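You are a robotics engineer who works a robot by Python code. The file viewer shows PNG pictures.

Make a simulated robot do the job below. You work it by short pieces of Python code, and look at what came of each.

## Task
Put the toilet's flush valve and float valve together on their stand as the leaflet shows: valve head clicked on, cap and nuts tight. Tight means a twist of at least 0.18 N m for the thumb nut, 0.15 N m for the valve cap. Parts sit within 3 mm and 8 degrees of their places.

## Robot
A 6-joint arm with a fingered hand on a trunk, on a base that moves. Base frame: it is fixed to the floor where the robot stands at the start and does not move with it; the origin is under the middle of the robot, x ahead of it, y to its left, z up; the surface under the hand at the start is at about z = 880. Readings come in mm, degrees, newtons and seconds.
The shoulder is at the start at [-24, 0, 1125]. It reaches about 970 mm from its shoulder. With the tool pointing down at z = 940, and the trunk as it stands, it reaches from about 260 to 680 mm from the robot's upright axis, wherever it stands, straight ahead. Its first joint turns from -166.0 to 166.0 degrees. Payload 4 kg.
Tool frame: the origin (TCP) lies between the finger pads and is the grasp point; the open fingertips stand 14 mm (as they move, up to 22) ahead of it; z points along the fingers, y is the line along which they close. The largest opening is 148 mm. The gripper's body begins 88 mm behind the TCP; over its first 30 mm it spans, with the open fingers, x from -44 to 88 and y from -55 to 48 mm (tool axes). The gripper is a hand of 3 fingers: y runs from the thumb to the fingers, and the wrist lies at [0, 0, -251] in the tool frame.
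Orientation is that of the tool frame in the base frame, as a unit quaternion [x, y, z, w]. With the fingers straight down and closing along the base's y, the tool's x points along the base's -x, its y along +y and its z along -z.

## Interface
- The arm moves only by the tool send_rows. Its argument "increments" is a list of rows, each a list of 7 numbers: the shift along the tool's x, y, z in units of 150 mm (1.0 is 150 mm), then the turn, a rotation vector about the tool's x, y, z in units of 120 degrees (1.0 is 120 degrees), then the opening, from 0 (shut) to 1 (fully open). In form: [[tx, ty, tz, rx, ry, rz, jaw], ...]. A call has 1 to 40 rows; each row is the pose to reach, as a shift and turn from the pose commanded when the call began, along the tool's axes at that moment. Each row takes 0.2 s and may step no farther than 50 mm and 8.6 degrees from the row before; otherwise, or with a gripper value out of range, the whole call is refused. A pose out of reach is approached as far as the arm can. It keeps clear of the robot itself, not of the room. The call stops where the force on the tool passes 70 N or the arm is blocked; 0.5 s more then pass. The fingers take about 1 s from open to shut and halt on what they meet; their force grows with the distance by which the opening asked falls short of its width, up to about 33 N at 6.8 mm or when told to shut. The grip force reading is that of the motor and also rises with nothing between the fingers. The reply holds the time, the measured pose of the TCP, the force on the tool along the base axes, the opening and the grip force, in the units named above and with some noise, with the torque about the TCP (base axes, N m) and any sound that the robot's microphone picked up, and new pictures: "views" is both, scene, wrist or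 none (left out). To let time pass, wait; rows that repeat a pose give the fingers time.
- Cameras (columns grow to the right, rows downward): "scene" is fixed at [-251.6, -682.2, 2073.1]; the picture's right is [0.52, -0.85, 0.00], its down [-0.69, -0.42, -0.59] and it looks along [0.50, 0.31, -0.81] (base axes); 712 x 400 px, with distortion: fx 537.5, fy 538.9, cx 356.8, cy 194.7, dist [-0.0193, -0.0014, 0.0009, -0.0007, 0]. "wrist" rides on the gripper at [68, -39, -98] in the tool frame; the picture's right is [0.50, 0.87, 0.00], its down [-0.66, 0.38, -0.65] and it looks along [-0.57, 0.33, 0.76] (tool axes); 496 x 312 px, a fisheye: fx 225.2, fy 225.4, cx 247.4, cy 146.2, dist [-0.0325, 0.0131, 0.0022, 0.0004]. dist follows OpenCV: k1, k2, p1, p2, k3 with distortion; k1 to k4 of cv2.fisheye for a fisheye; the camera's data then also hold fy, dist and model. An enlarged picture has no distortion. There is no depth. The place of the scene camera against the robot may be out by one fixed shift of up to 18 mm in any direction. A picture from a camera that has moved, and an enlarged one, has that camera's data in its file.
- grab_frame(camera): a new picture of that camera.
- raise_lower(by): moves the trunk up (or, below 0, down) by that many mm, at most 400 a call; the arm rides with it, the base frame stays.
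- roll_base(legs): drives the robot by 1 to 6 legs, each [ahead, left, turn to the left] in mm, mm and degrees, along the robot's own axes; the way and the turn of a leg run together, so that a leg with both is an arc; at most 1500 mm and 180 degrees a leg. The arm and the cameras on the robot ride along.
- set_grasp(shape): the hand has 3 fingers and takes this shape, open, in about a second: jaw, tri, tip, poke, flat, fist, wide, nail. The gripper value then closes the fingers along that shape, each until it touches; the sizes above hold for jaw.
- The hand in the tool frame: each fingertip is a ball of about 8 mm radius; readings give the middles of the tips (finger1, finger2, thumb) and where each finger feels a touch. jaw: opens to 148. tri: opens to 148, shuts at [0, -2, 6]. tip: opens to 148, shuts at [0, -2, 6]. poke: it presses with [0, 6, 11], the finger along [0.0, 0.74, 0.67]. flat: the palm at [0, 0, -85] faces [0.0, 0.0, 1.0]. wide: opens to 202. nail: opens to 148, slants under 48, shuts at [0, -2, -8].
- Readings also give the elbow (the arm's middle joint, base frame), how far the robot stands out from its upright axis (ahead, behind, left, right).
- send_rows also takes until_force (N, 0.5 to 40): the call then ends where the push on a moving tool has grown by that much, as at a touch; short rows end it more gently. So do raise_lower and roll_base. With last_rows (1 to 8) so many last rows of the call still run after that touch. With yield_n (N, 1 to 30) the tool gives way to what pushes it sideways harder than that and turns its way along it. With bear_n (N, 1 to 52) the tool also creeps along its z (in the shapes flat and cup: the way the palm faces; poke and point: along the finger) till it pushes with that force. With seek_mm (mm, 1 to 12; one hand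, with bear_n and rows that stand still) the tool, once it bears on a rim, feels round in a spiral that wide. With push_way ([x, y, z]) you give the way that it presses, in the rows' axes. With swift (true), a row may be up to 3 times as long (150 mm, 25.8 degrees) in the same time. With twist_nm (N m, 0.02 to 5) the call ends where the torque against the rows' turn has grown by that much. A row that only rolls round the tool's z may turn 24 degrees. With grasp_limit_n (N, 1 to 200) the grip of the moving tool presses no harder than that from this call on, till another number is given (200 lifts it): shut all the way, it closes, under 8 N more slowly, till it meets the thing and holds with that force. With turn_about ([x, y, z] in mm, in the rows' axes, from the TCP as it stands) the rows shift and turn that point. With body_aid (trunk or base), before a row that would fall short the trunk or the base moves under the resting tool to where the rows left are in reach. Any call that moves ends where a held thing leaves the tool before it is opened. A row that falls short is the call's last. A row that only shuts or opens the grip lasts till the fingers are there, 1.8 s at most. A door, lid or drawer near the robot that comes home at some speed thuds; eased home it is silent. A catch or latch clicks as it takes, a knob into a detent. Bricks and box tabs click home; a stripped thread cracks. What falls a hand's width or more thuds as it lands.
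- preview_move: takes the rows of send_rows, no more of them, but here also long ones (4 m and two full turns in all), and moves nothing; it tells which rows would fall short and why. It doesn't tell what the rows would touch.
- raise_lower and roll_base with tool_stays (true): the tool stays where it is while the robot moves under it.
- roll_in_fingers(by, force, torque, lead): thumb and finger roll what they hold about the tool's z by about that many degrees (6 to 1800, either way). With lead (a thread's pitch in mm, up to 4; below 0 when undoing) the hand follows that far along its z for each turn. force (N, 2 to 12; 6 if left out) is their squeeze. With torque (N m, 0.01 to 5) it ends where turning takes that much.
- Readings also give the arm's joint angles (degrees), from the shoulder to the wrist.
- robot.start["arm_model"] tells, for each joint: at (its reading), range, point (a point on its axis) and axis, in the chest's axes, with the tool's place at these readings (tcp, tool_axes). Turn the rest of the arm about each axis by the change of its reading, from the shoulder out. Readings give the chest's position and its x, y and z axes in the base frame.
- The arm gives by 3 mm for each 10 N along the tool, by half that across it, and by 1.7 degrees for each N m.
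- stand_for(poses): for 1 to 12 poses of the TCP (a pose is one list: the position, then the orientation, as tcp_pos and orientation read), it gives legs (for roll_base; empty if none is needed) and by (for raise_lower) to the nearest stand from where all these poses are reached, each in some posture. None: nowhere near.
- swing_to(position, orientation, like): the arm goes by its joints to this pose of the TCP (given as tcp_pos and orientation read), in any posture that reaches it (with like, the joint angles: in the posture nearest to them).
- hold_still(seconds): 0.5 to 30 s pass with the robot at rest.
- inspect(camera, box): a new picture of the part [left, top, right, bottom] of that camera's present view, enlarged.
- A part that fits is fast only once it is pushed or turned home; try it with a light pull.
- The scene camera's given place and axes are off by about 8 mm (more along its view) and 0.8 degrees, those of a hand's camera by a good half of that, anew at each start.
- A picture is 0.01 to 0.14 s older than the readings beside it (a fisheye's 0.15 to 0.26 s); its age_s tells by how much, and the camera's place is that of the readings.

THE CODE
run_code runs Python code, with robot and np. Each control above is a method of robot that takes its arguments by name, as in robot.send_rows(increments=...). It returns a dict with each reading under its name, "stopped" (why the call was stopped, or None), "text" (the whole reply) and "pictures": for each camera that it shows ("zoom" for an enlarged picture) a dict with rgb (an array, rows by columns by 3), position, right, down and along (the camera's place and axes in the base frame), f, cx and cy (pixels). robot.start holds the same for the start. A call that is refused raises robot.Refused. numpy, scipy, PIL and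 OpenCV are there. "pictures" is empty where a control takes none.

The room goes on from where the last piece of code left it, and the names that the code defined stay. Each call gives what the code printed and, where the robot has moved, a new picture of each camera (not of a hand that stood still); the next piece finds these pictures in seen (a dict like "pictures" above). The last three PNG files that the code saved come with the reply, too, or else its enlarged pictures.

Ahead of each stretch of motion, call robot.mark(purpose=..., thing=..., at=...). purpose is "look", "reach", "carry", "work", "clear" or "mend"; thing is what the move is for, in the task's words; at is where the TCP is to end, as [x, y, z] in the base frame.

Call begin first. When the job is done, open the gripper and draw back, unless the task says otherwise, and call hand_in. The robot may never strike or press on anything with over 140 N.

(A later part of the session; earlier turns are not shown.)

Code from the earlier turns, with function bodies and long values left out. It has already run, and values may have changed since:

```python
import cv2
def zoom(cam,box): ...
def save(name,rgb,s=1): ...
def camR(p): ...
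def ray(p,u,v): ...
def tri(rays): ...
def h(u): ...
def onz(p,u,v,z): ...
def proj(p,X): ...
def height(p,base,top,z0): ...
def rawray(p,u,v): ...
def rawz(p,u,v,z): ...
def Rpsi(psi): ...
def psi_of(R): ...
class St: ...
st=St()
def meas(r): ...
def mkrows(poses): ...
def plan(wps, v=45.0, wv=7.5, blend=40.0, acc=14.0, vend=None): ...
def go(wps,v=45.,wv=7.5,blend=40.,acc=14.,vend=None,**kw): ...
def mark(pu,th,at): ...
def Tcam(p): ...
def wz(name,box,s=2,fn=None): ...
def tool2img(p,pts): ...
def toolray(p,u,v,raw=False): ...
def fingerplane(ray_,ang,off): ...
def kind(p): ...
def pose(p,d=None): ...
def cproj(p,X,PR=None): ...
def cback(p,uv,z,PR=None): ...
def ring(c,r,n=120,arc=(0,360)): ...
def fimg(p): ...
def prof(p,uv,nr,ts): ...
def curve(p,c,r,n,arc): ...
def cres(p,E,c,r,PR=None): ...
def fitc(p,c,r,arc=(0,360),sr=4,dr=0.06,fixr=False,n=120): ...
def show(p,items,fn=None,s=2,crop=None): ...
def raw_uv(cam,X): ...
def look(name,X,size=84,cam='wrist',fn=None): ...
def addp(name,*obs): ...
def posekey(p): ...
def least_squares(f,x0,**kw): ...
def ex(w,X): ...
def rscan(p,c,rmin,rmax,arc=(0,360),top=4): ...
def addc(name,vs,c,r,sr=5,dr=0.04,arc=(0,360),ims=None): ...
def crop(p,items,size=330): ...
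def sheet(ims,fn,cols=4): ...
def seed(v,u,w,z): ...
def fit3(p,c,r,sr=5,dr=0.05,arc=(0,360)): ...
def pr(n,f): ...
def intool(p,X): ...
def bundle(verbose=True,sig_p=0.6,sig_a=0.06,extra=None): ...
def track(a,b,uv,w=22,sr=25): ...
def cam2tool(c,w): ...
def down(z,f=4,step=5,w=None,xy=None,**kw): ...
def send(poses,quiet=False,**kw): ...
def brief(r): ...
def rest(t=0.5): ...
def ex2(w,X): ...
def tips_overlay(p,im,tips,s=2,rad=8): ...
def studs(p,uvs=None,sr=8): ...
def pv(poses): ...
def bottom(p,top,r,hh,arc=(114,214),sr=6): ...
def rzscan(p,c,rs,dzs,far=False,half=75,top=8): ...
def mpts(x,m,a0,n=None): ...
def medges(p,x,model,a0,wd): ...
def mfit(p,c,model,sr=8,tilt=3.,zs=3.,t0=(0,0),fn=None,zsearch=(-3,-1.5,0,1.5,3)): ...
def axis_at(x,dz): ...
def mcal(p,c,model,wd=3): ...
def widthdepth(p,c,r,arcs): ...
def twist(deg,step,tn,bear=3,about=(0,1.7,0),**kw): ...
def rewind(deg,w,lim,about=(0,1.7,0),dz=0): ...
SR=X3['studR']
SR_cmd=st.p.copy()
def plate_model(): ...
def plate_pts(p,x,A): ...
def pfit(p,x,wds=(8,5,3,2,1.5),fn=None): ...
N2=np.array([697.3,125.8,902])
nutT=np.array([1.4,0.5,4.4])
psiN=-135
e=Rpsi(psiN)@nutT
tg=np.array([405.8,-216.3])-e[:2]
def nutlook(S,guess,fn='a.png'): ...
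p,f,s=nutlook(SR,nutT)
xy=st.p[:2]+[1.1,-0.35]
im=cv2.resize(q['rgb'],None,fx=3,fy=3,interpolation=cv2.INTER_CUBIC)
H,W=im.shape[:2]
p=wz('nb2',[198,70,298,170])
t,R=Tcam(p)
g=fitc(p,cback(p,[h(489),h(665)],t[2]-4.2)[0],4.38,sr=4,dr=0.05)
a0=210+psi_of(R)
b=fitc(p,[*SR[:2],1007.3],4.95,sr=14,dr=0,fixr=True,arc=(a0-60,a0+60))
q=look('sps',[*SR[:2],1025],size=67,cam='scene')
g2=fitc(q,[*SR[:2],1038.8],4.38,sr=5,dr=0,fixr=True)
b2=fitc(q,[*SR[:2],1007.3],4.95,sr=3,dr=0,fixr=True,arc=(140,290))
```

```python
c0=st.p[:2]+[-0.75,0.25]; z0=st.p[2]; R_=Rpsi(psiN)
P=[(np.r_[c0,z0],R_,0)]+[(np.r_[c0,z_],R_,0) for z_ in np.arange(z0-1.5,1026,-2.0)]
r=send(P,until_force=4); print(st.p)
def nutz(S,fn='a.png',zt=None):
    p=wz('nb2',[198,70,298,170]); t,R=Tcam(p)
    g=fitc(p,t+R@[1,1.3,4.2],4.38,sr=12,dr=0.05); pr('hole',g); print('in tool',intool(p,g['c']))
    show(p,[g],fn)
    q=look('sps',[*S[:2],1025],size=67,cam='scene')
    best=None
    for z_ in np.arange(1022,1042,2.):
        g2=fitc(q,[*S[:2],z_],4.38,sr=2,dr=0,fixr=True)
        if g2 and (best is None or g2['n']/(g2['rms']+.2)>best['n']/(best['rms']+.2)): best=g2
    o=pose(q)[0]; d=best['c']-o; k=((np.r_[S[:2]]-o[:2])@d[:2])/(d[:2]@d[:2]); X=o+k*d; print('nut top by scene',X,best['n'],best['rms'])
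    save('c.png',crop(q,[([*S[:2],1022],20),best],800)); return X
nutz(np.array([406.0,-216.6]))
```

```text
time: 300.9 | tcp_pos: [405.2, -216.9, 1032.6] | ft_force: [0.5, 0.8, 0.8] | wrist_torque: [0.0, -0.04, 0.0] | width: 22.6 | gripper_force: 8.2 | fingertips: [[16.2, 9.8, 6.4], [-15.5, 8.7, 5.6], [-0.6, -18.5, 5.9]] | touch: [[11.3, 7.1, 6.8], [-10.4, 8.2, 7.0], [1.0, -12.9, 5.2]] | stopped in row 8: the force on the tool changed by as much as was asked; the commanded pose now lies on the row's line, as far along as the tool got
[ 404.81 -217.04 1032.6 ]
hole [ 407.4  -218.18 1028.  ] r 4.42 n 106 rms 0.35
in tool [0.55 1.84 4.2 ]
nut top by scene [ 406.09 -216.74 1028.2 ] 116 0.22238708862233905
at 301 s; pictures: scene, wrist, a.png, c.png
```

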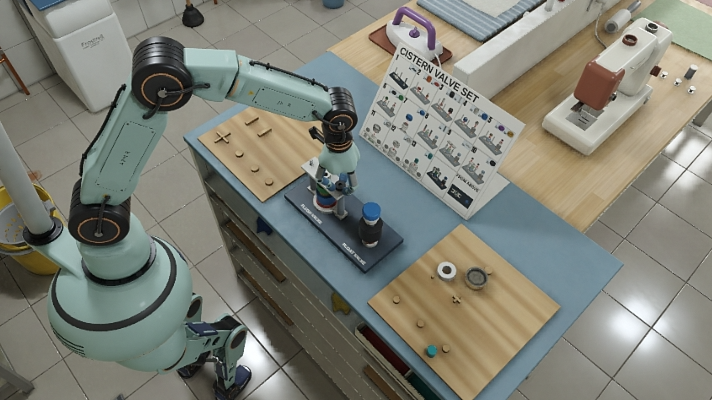

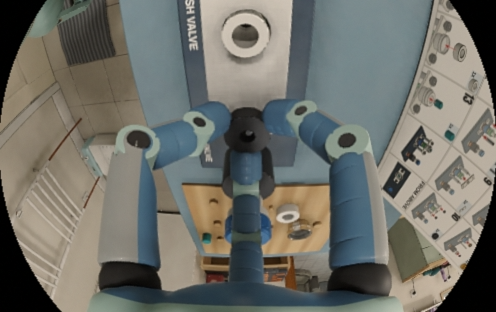

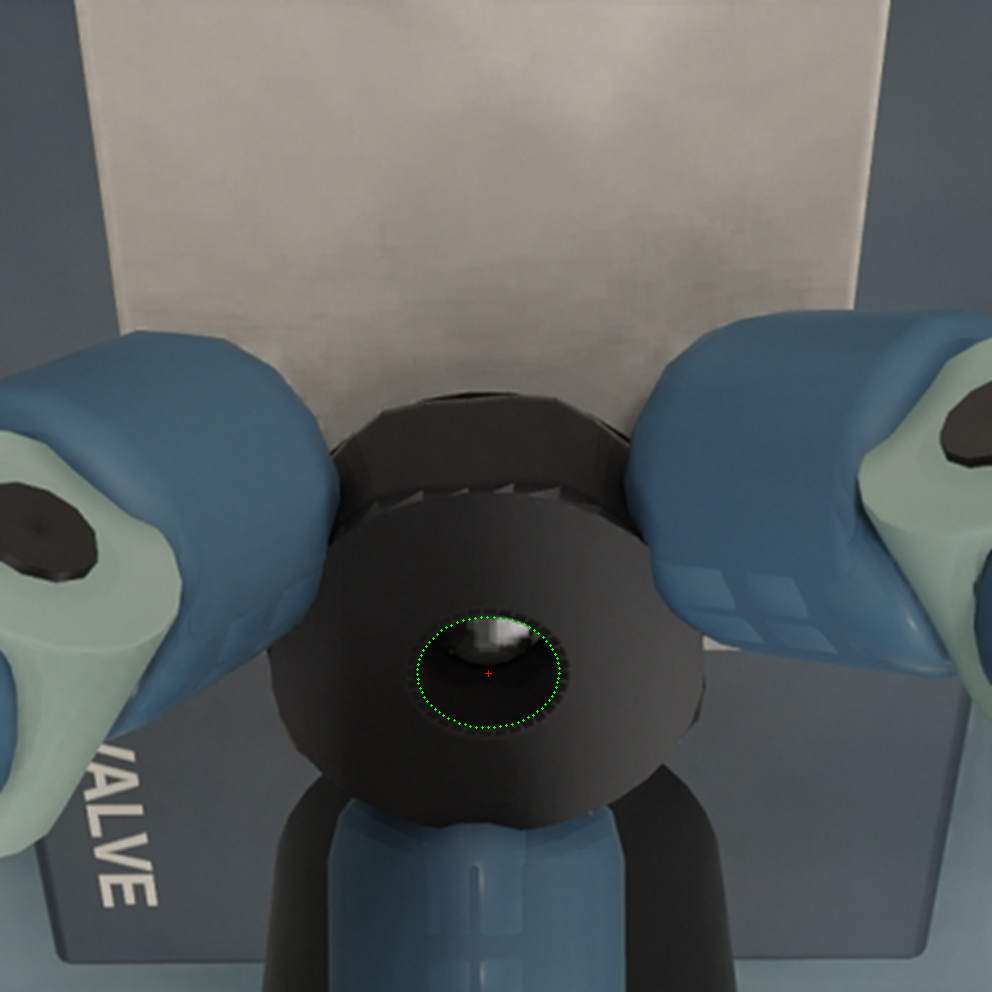

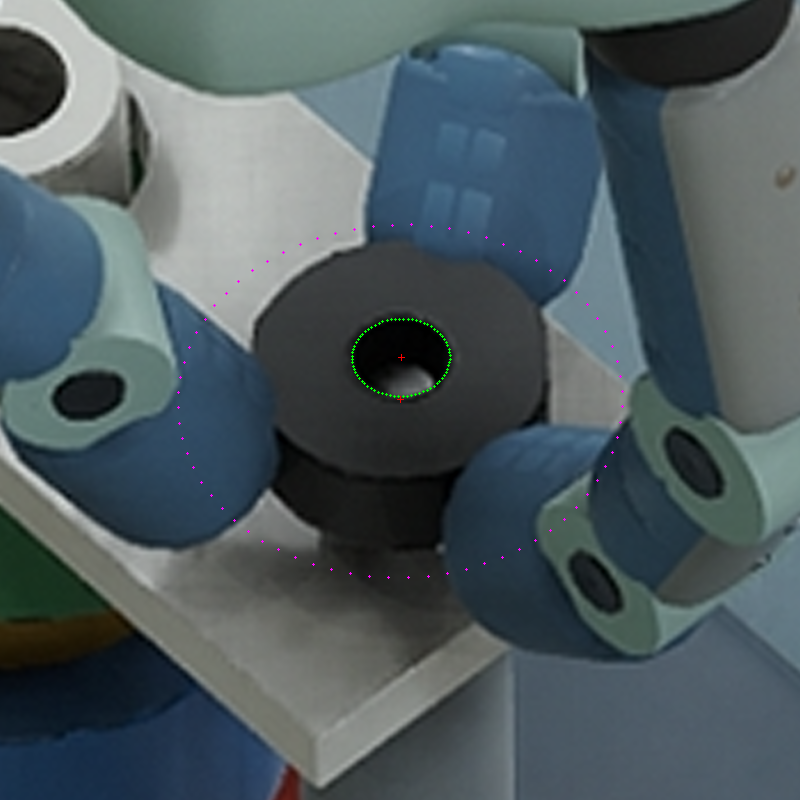

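```python
mark('work','thumb nut',[st.p[0],st.p[1],1028])
r=robot.roll_in_fingers(by=540,force=6,torque=0.24,lead=1.25); st.last=r; st.log.append(r); print(r['text'])
st.p,Rm=meas(r); st.R=Rpsi(psi_of(Rm)); print(psi_of(Rm))
nutz(np.array([406.0,-216.6]))
```

```text
time: 339.1
tcp_pos: [405.7, -216.7, 1031.0]
orientation: [0.924, 0.382, 0.003, -0.001]
ft_force: [-0.9, 0.4, 0.0]
mean force: [-0.06, -0.29, 0.08]
wrist_torque: [0.0, 0.04, 0.0]
width: 31.3
gripper_force: 0.1
shape: tip
fingertips: [[20.8, 11.6, 5.4], [-21.1, 11.9, 6.0], [0.1, -24.1, 5.7]]
joint angles: [44.4, 23.9, 0.0, 92.8, 6.6, 58.1, -2.4]
elbow: [189.9, 11.4, 1432.2]
trunk travel left (down, up): [-275.0, 42.0]
robot x, y, heading: [39.5, 138.4, 0.3]
stands out: [431.0, 278.0, 355.0, 423.0]
chest position: [-16.1, 139.4, 1129.3]
chest axes: [[0.9912, 0.0029, -0.1322], [-0.003, 1.0, 0.0], [0.1322, 0.0004, 0.9912]]
fingers rolled: 540.0
strokes: 5
-135.0776485911179
hole [ 406.11 -219.03 1026.  ] r 4.42 n 103 rms 0.32
in tool [-0.07  1.79  4.2 ]
nut top by scene [ 406.1  -216.75 1026.43] 112 0.21819199042326085
at 339 s; pictures: scene, wrist, a.png, c.png
```

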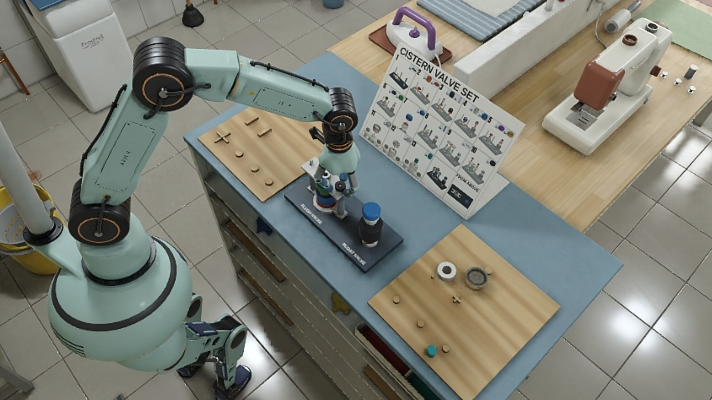

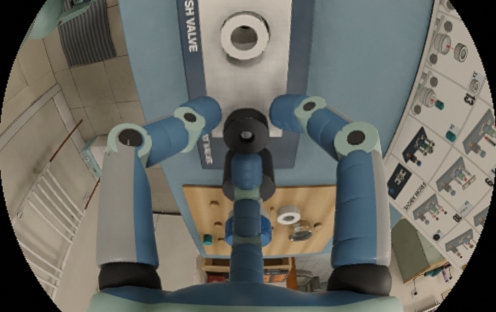

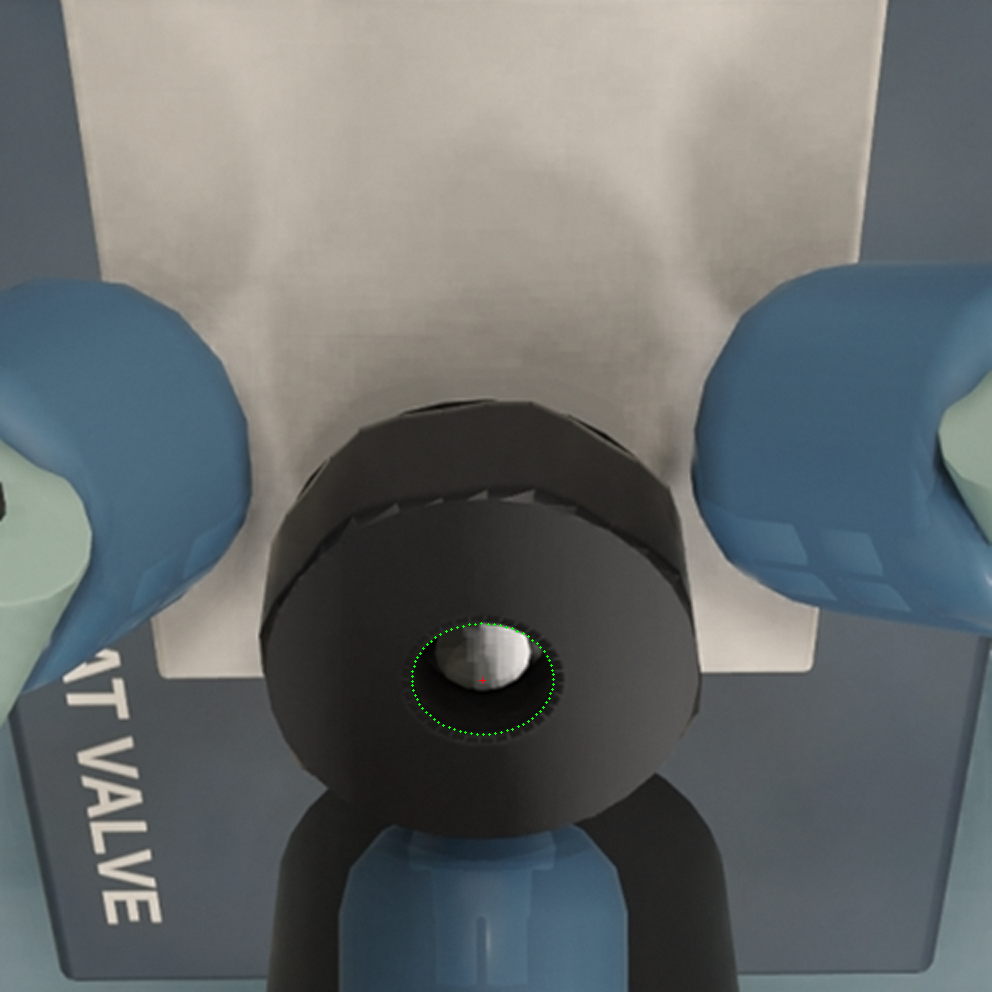

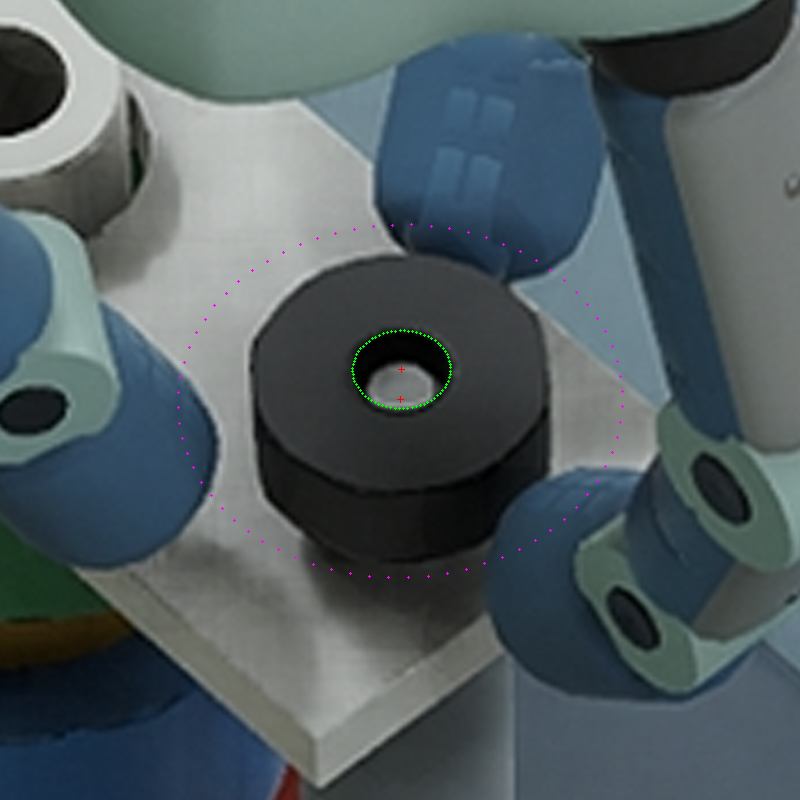

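```python
def stroke(deg,step,tn,lead=1.25,about=(0,0.3,0)):
    n=int(np.ceil(abs(deg)/step))
    rows=[[0,0,float(lead*deg/360*(i+1)/n/150),0,0,float(deg*(i+1)/n/120),0] for i in range(n)]
    r=robot.send_rows(increments=rows,turn_about=[float(a) for a in about],views='none',twist_nm=tn); st.last=r; st.log.append(r)
    m,Rm=meas(r); st.p=m; st.R=Rpsi(psi_of(Rm)); st.w=0; brief(r); print('psi',psi_of(Rm),'j7',r['joint angles'][-1]); return r
def back(deg,w,lim,about=(0,0.3,0),dz=0,opened=False):
    n=int(np.ceil(abs(deg)/23)); o=w/148
    rows=([] if opened else [[0,0,0,0,0,0,o]])+[[0,0,dz/150*(i+1)/n,0,0,float(-deg*(i+1)/n/120),o] for i in range(n)]
    rows+=[rows[-1][:6]+[0]]
    r=robot.send_rows(increments=rows,turn_about=[float(a) for a in about],views='none',grasp_limit_n=lim); st.last=r; st.log.append(r)
    m,Rm=meas(r); st.p=m; st.R=Rpsi(psi_of(Rm)); st.w=0; brief(r); print('psi',psi_of(Rm),'j7',r['joint angles'][-1]); return r
r=back(160,33,14,dz=0.7,opened=True)
if not r['stopped']: r=stroke(325,19,0.09)
nutz(np.array([406.0,-216.6]))
```

```text
time: 341.7 | tcp_pos: [407.0, -216.5, 1030.0] | ft_force: [-0.8, -0.4, 0.0] | wrist_torque: [-0.05, 0.03, 0.06] | width: 21.0 | gripper_force: 9.9 | fingertips: [[17.6, 8.7, 5.9], [-16.7, 10.3, 5.9], [0.0, -17.4, 6.1]] | touch: [[12.3, 7.8, 6.1], [-12.6, 7.0, 4.5], [-1.2, -12.4, 6.7]]
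psi 24.709653831583488 j7 -162.2
time: 346.0 | tcp_pos: [406.4, -217.3, 1028.0] | ft_force: [-0.5, -3.0, 0.0] | wrist_torque: [-0.01, -0.02, 0.02] | width: 21.8 | gripper_force: 14.6 | fingertips: [[16.0, 8.4, 4.1], [-16.6, 9.0, 4.9], [0.0, -17.4, 6.1]] | touch: [[12.0, 8.4, 4.4], [-12.9, 6.5, 5.1], [-1.1, -12.0, 6.2]]
psi 59.48976259388444 j7 162.9
hole [ 404.09 -217.1  1022.86] r 4.19 n 21 rms 0.45
in tool [0.29 3.56 4.2 ]
nut top by scene [ 406.85 -217.85 1041.55] 23 0.33695101237117125
at 346 s; pictures: scene, wrist, a.png, c.png
```

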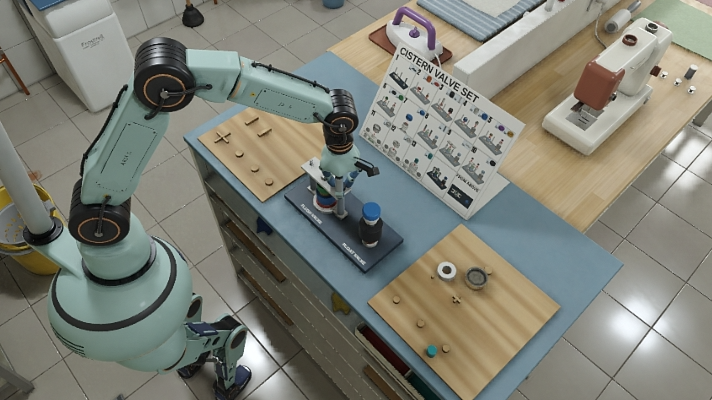

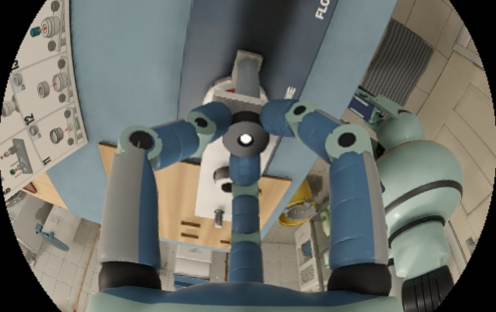

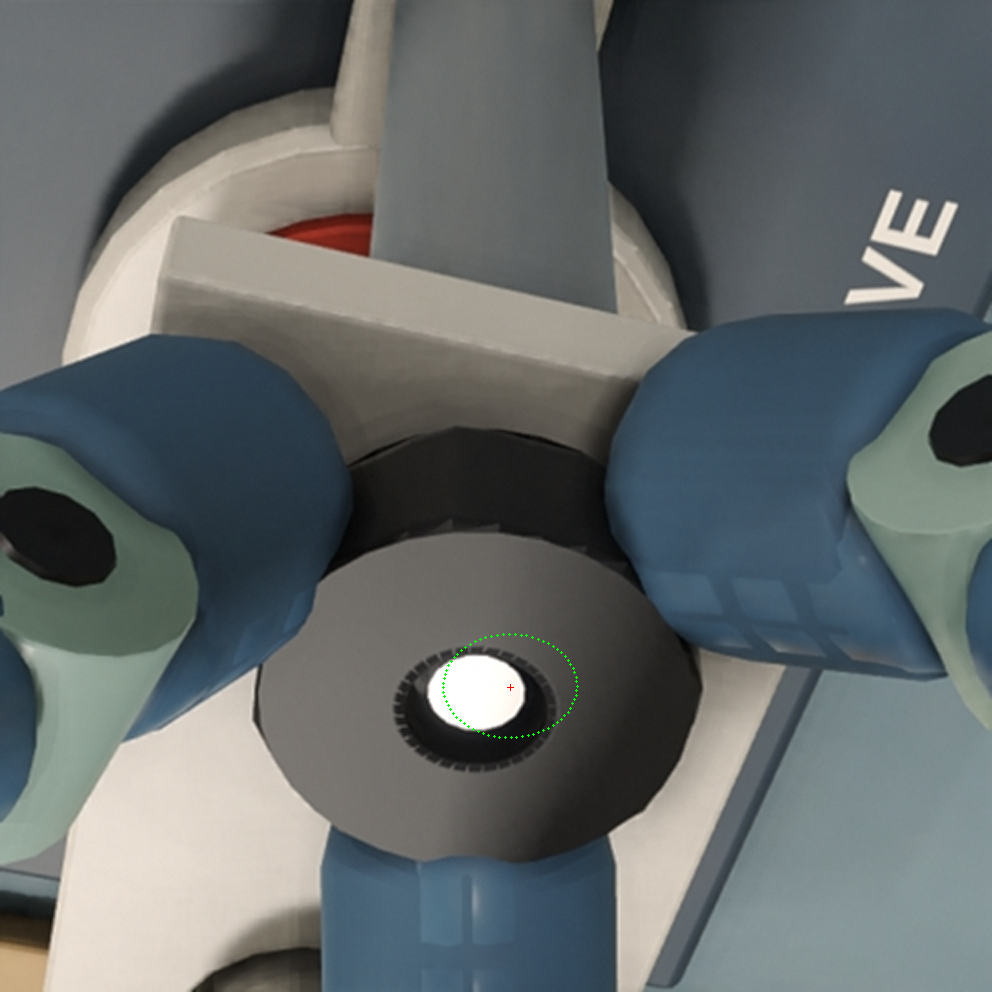

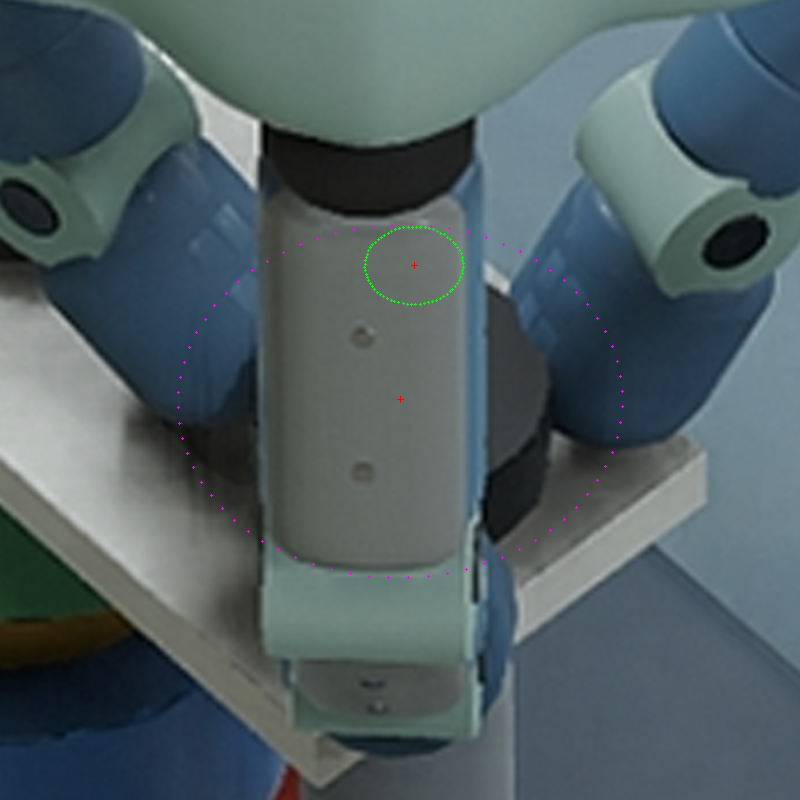

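```python
r=back(325,33,14,dz=-0.6)
if not r['stopped']: r=stroke(325,15,0.09)
p=wz('nb2',[198,70,298,170],fn='a.png')
```

```text
time: 351.1 | tcp_pos: [406.1, -216.0, 1029.4] | ft_force: [0.4, -0.5, -0.6] | wrist_torque: [0.01, 0.01, 0.01] | width: 23.7 | gripper_force: 9.6 | fingertips: [[16.7, 10.3, 6.2], [-16.1, 8.9, 5.7], [-0.3, -20.4, 5.6]] | touch: [[11.6, 8.1, 6.0], [-10.4, 5.9, 6.1], [0.1, -14.8, 5.8]]
psi 24.597710339756325 j7 -162.0
time: 356.0 | tcp_pos: [407.2, -218.0, 1027.5] | ft_force: [-0.8, -2.8, 0.1] | wrist_torque: [-0.08, 0.0, 0.05] | width: 21.5 | gripper_force: 10.5 | fingertips: [[15.9, 9.4, 6.5], [-16.3, 8.2, 5.0], [-0.4, -18.5, 5.7]] | touch: [[10.4, 7.8, 6.0], [-12.1, 6.8, 5.3], [-1.2, -12.8, 5.7]]
psi 59.74564209199171 j7 162.5
at 356 s; pictures: scene, wrist, a.png
```

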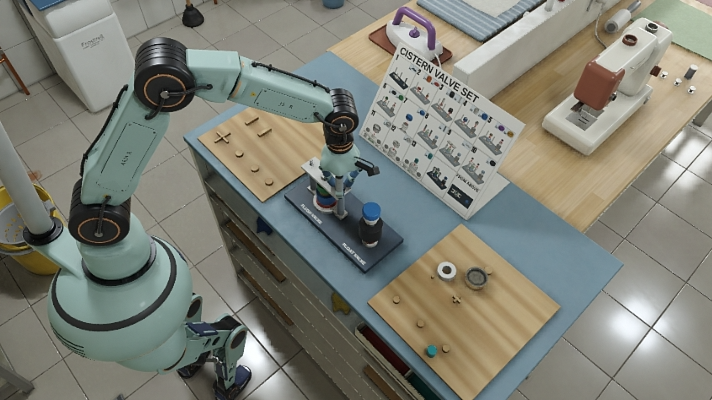

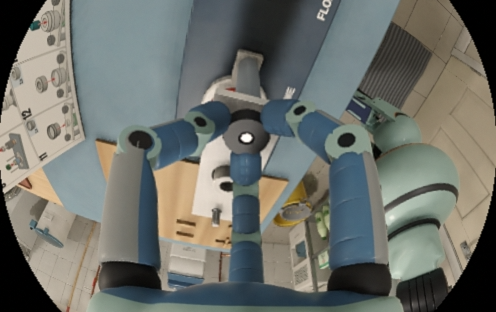

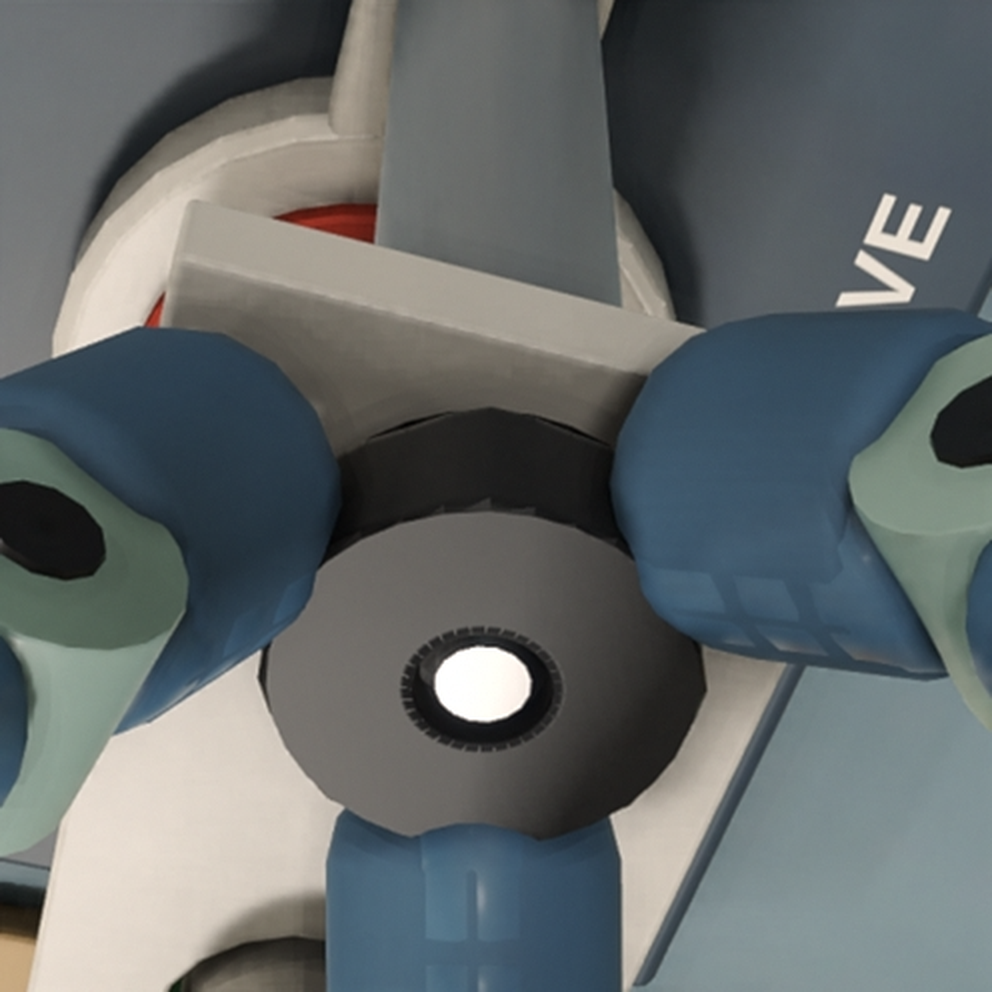

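```python
r=back(325,33,16,dz=0)
if not r['stopped']: r=stroke(325,9,0.10)
p=wz('nb2',[198,70,298,170],fn='a.png')
```

```text
time: 361.1 | tcp_pos: [406.2, -215.4, 1028.2] | ft_force: [0.1, 0.1, -0.1] | wrist_torque: [0.03, -0.01, 0.0] | width: 22.0 | gripper_force: 11.2 | fingertips: [[16.1, 10.6, 6.8], [-16.5, 8.8, 5.9], [0.6, -19.3, 6.2]] | touch: [[10.9, 7.7, 5.4], [-10.4, 6.6, 6.5], [1.8, -13.7, 6.6]]
psi 24.48571914500558 j7 -161.9
time: 369.3 | tcp_pos: [407.2, -218.0, 1027.1] | ft_force: [0.8, -1.4, 0.6] | wrist_torque: [0.02, -0.01, 0.18] | width: 22.7 | gripper_force: 15.3 | fingertips: [[17.0, 6.3, 5.9], [-15.6, 11.0, 4.9], [0.6, -18.6, 5.1]] | touch: [[12.2, 5.0, 4.6], [-11.9, 8.4, 4.9], [-1.2, -13.4, 4.9]] | stopped in row 37: the torque grew by the amount asked; the commanded pose is now the measured one
psi 59.90216528246083 j7 162.1
at 369 s; pictures: scene, wrist, a.png
```

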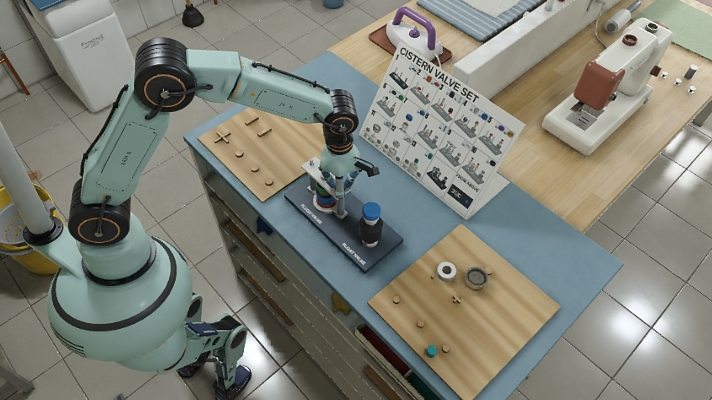

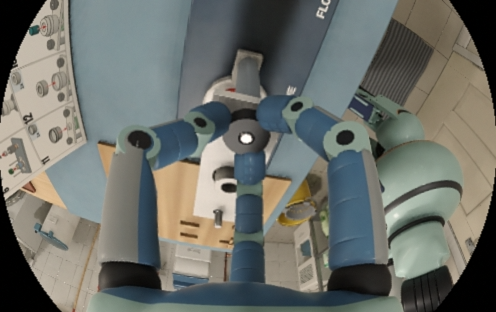

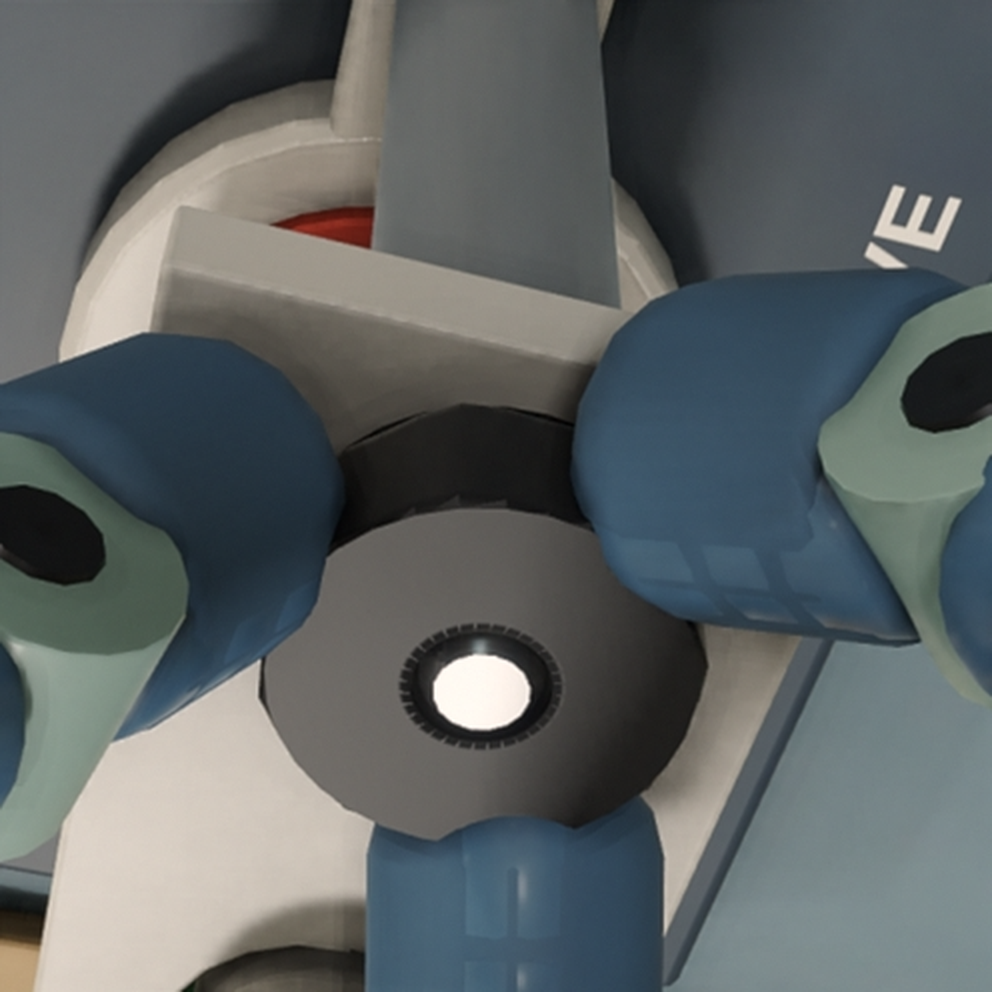

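```python
print([l for l in r['text'].split('\n') if 'allow' in l])
r=back(120,33,22,dz=0)
if not r['stopped']: r=stroke(75,2.5,0.27)
p=wz('nb2',[198,70,298,170],fn='a.png')
```

```text
["joints allow a turn about the tool's z of: [10.0, -330.0]"]
time: 373.5 | tcp_pos: [406.1, -214.8, 1026.4] | ft_force: [-2.1, 2.4, 0.1] | wrist_torque: [0.0, 0.02, -0.04] | width: 23.2 | gripper_force: 21.7 | fingertips: [[15.9, 9.9, 4.6], [-16.8, 8.2, 5.0], [-0.1, -16.2, 4.6]] | touch: [[13.2, 7.2, 4.3], [-11.7, 8.5, 4.7], [-0.1, -10.7, 4.8]]
psi 179.77081718752441 j7 42.3
time: 377.7 | tcp_pos: [406.4, -214.3, 1026.3] | ft_force: [0.3, 0.6, 0.7] | wrist_torque: [0.0, 0.02, 0.24] | width: 23.0 | gripper_force: 21.9 | fingertips: [[17.2, 8.3, 5.1], [-15.7, 8.1, 5.0], [-0.1, -16.2, 4.6]] | touch: [[13.0, 6.5, 5.6], [-11.1, 7.0, 4.6], [1.3, -10.6, 5.3]] | stopped in row 12: the torque grew by the amount asked; the commanded pose is now the measured one
psi 153.03974757543634 j7 69.2
at 378 s; pictures: scene, wrist, a.png
```

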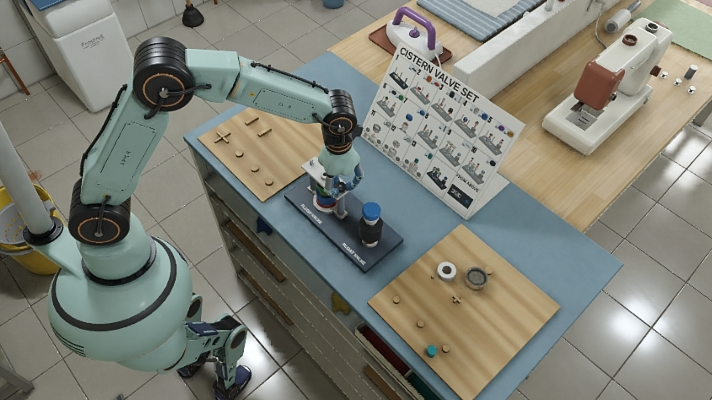

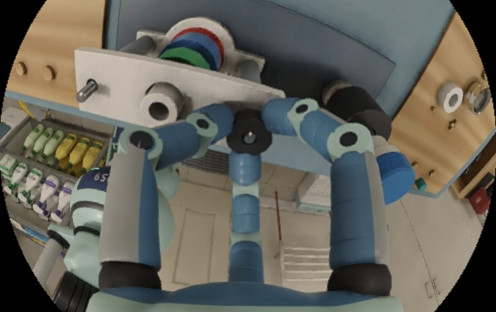

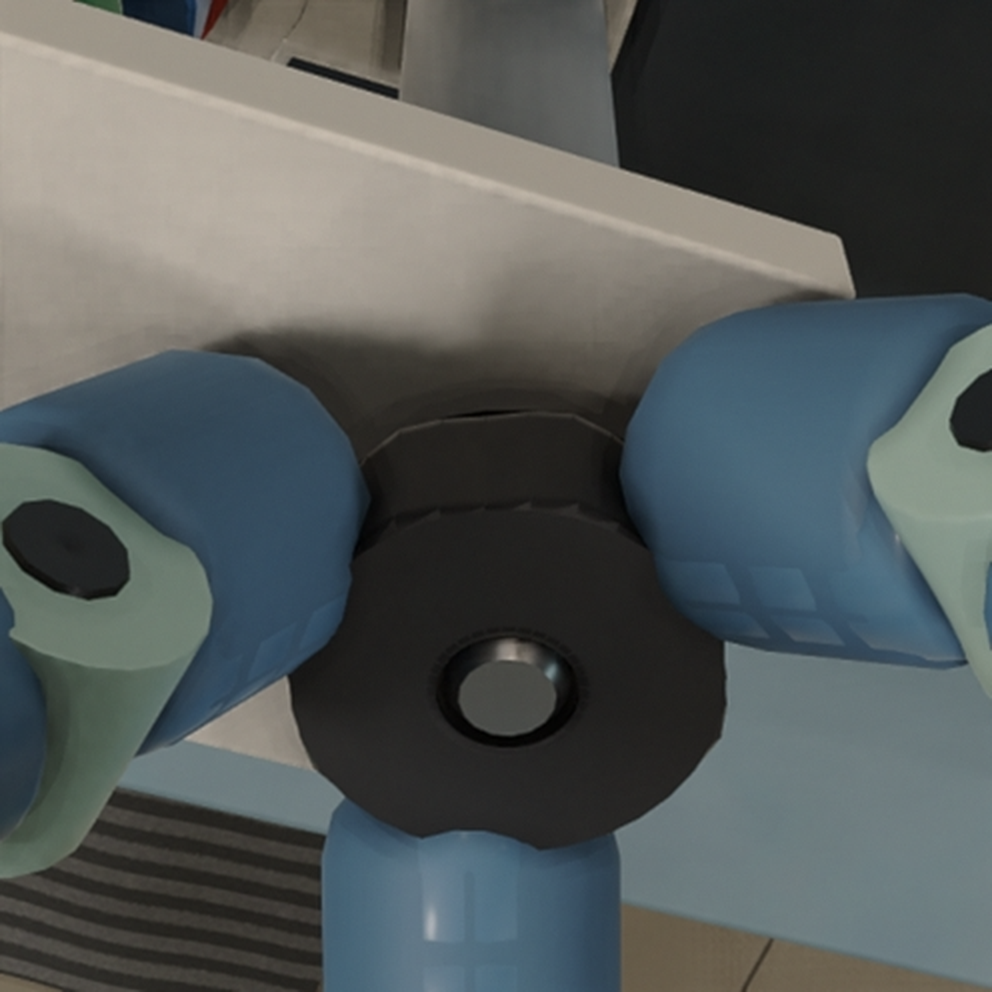

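```python
mark('clear','thumb nut',[st.p[0],st.p[1],1060])
send([(st.p,st.R,34)],quiet=True)
a_=psi_of(st.R); print(a_)
mark('reach','thumb nut',[N2[0],N2[1],904])
P=plan([([st.p[0],st.p[1],1066],a_,36),([520,-82,1060],a_+55,42),([N2[0]-1,N2[1]+0.5,985],283,44),([N2[0]-1,N2[1]+0.5,934],285,44)],blend=[16,40,25],wv=8.2)
print(len(P)); pv(P)
r=send(P); r=rest()
p=look('n2b',N2,size=84); t,R=Tcam(p); print(t,psi_of(R),r['joint angles'])
f=fitc(p,N2,13.44,sr=20,dr=0.04); pr('out',f); g=fitc(p,f['c'],4.4,sr=4,dr=0.1); pr('hole',g); print(intool(p,f['c']),intool(p,g['c']))
show(p,[f,g],'a.png')
q=look('sps',[420,-164,1005],size=67,cam='scene',fn='c.png')
```

```text
153.03974757543634
20
every row is in reach
fingertips at the last pose, as now bent (base frame): [[704.0, 149.0, 933.0], [715.0, 108.0, 932.0], [675.0, 119.0, 933.0]]
time: 383.4 | tcp_pos: [698.2, 126.1, 938.3] | ft_force: [0.7, -0.7, 0.0] | wrist_torque: [0.0, -0.01, -0.01] | width: 43.9 | gripper_force: 0.0 | fingertips: [[25.6, 15.1, 5.8], [-26.1, 14.8, 6.0], [0.2, -30.0, 5.9]]
time: 383.9 | tcp_pos: [697.9, 125.6, 939.5] | ft_force: [0.8, 0.4, -0.1] | mean force: [-0.08, -0.08, -0.24] | wrist_torque: [-0.01, 0.02, -0.04] | width: 43.9 | gripper_force: 0.1 | fingertips: [[25.6, 15.1, 5.8], [-26.1, 14.8, 6.0], [0.2, -30.0, 5.9]]
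[698.3  124.34 938.27] -75.15275142431622 [1.6, 53.3, 0.0, 49.5, 0.8, 69.3, -16.6]
out [697.88 125.57 902.  ] r 13.42 n 100 rms 0.30
hole [697.9  125.52 902.  ] r 4.37 n 119 rms 0.25
[ 1.   -0.4  36.28] [ 0.94 -0.39 36.28]
at 384 s; pictures: scene, wrist, a.png, c.png
```

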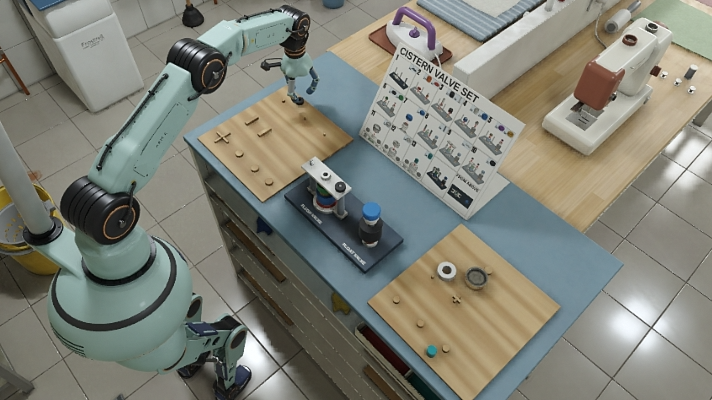

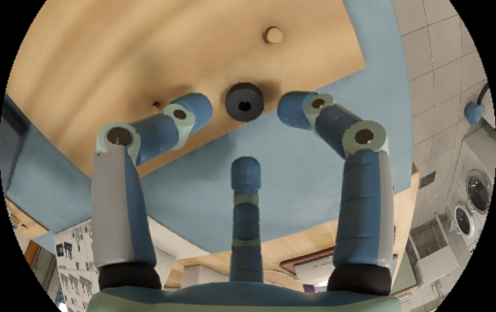

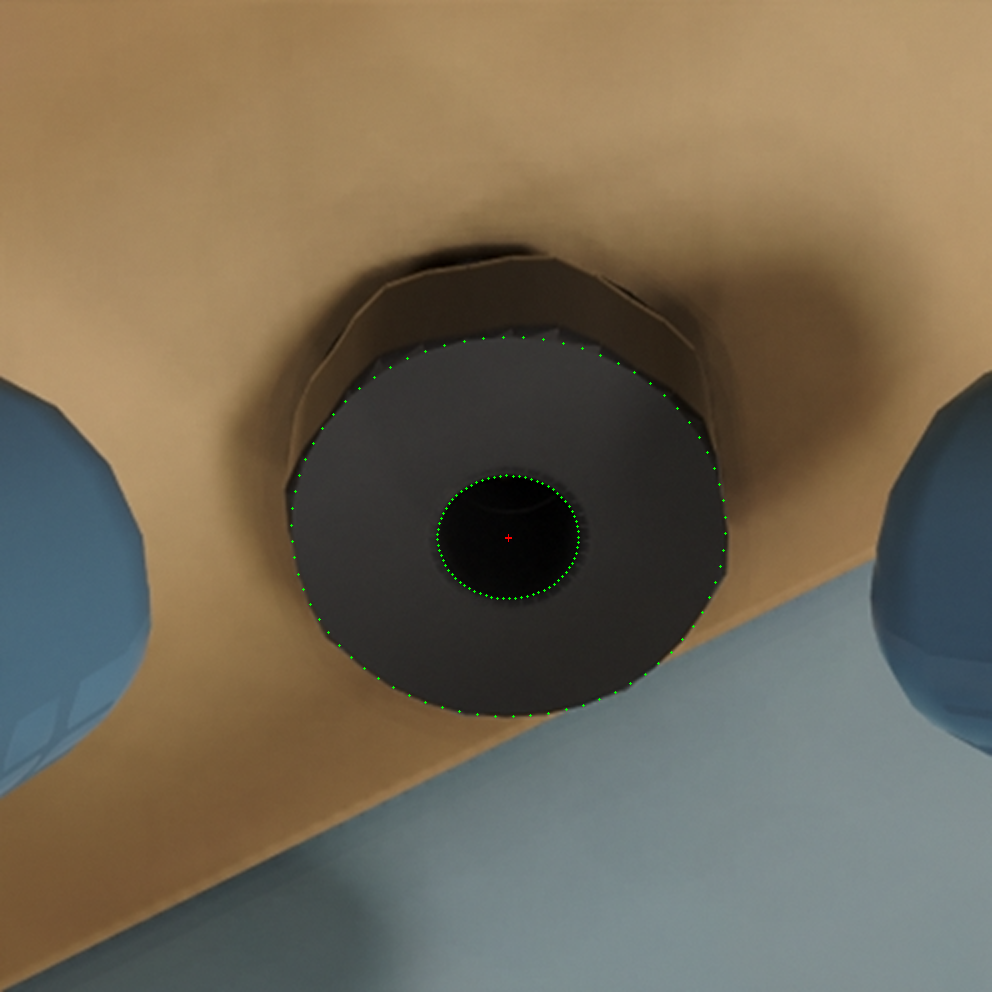

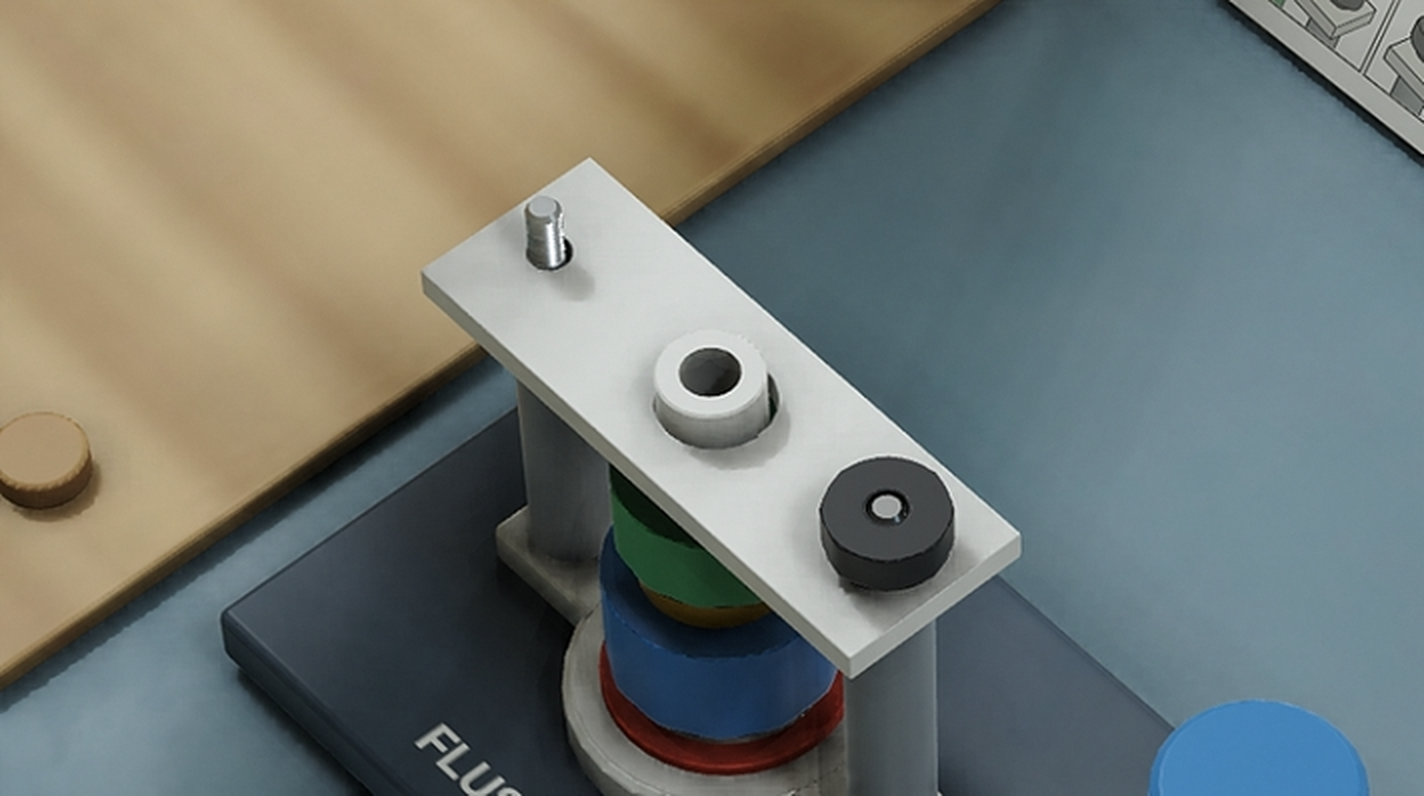

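```python
d=st.R@np.array([-0.2,-1.1,0]); xy=st.p[:2]+d[:2]; R_=Rpsi(-75)
P=[(np.r_[xy,z_],R_,w_) for z_,w_ in zip(np.linspace(929.2,901,7),np.linspace(43,39,7))]
r=send(P,until_force=3)
r=send([(st.p,st.R,0)],grasp_limit_n=9)
p=wz('n2h',[198,80,298,180]); t,R=Tcam(p); print(t)
f=fit3(p,t+R@[1.2,0.6,3],13.44,sr=14,dr=0.04); pr('out',f); g=fitc(p,f['c'],4.4,sr=4,dr=0.1); pr('hole',g); print(intool(p,f['c']),intool(p,g['c']))
show(p,[f,g],'a.png')
```

```text
time: 385.6 | tcp_pos: [697.3, 125.9, 906.5] | ft_force: [0.5, 0.1, 0.4] | wrist_torque: [0.0, 0.0, 0.02] | width: 40.5 | gripper_force: 0.0 | fingertips: [[23.9, 13.4, 6.2], [-23.5, 14.5, 6.4], [0.0, -27.7, 5.9]]
time: 387.1 | tcp_pos: [697.3, 125.9, 906.9] | ft_force: [0.3, 0.9, -0.4] | mean force: [0.1, -0.25, -0.24] | wrist_torque: [-0.01, 0.02, -0.01] | width: 24.5 | gripper_force: 6.4 | fingertips: [[15.3, 9.1, 6.1], [-16.5, 8.8, 4.3], [-0.4, -20.6, 6.6]] | touch: [[10.3, 6.7, 6.2], [-11.3, 6.9, 5.0], [2.8, -14.9, 5.1]]
[697.45 124.58 906.02]
out [697.14 124.68 902.61] r 13.44 n 69 rms 0.36
hole [697.13 124.54 902.61] r 4.36 n 115 rms 0.28
[ 0.15 -0.3   3.41] [ 0.01 -0.34  3.41]
at 387 s; pictures: scene, wrist, a.png
```

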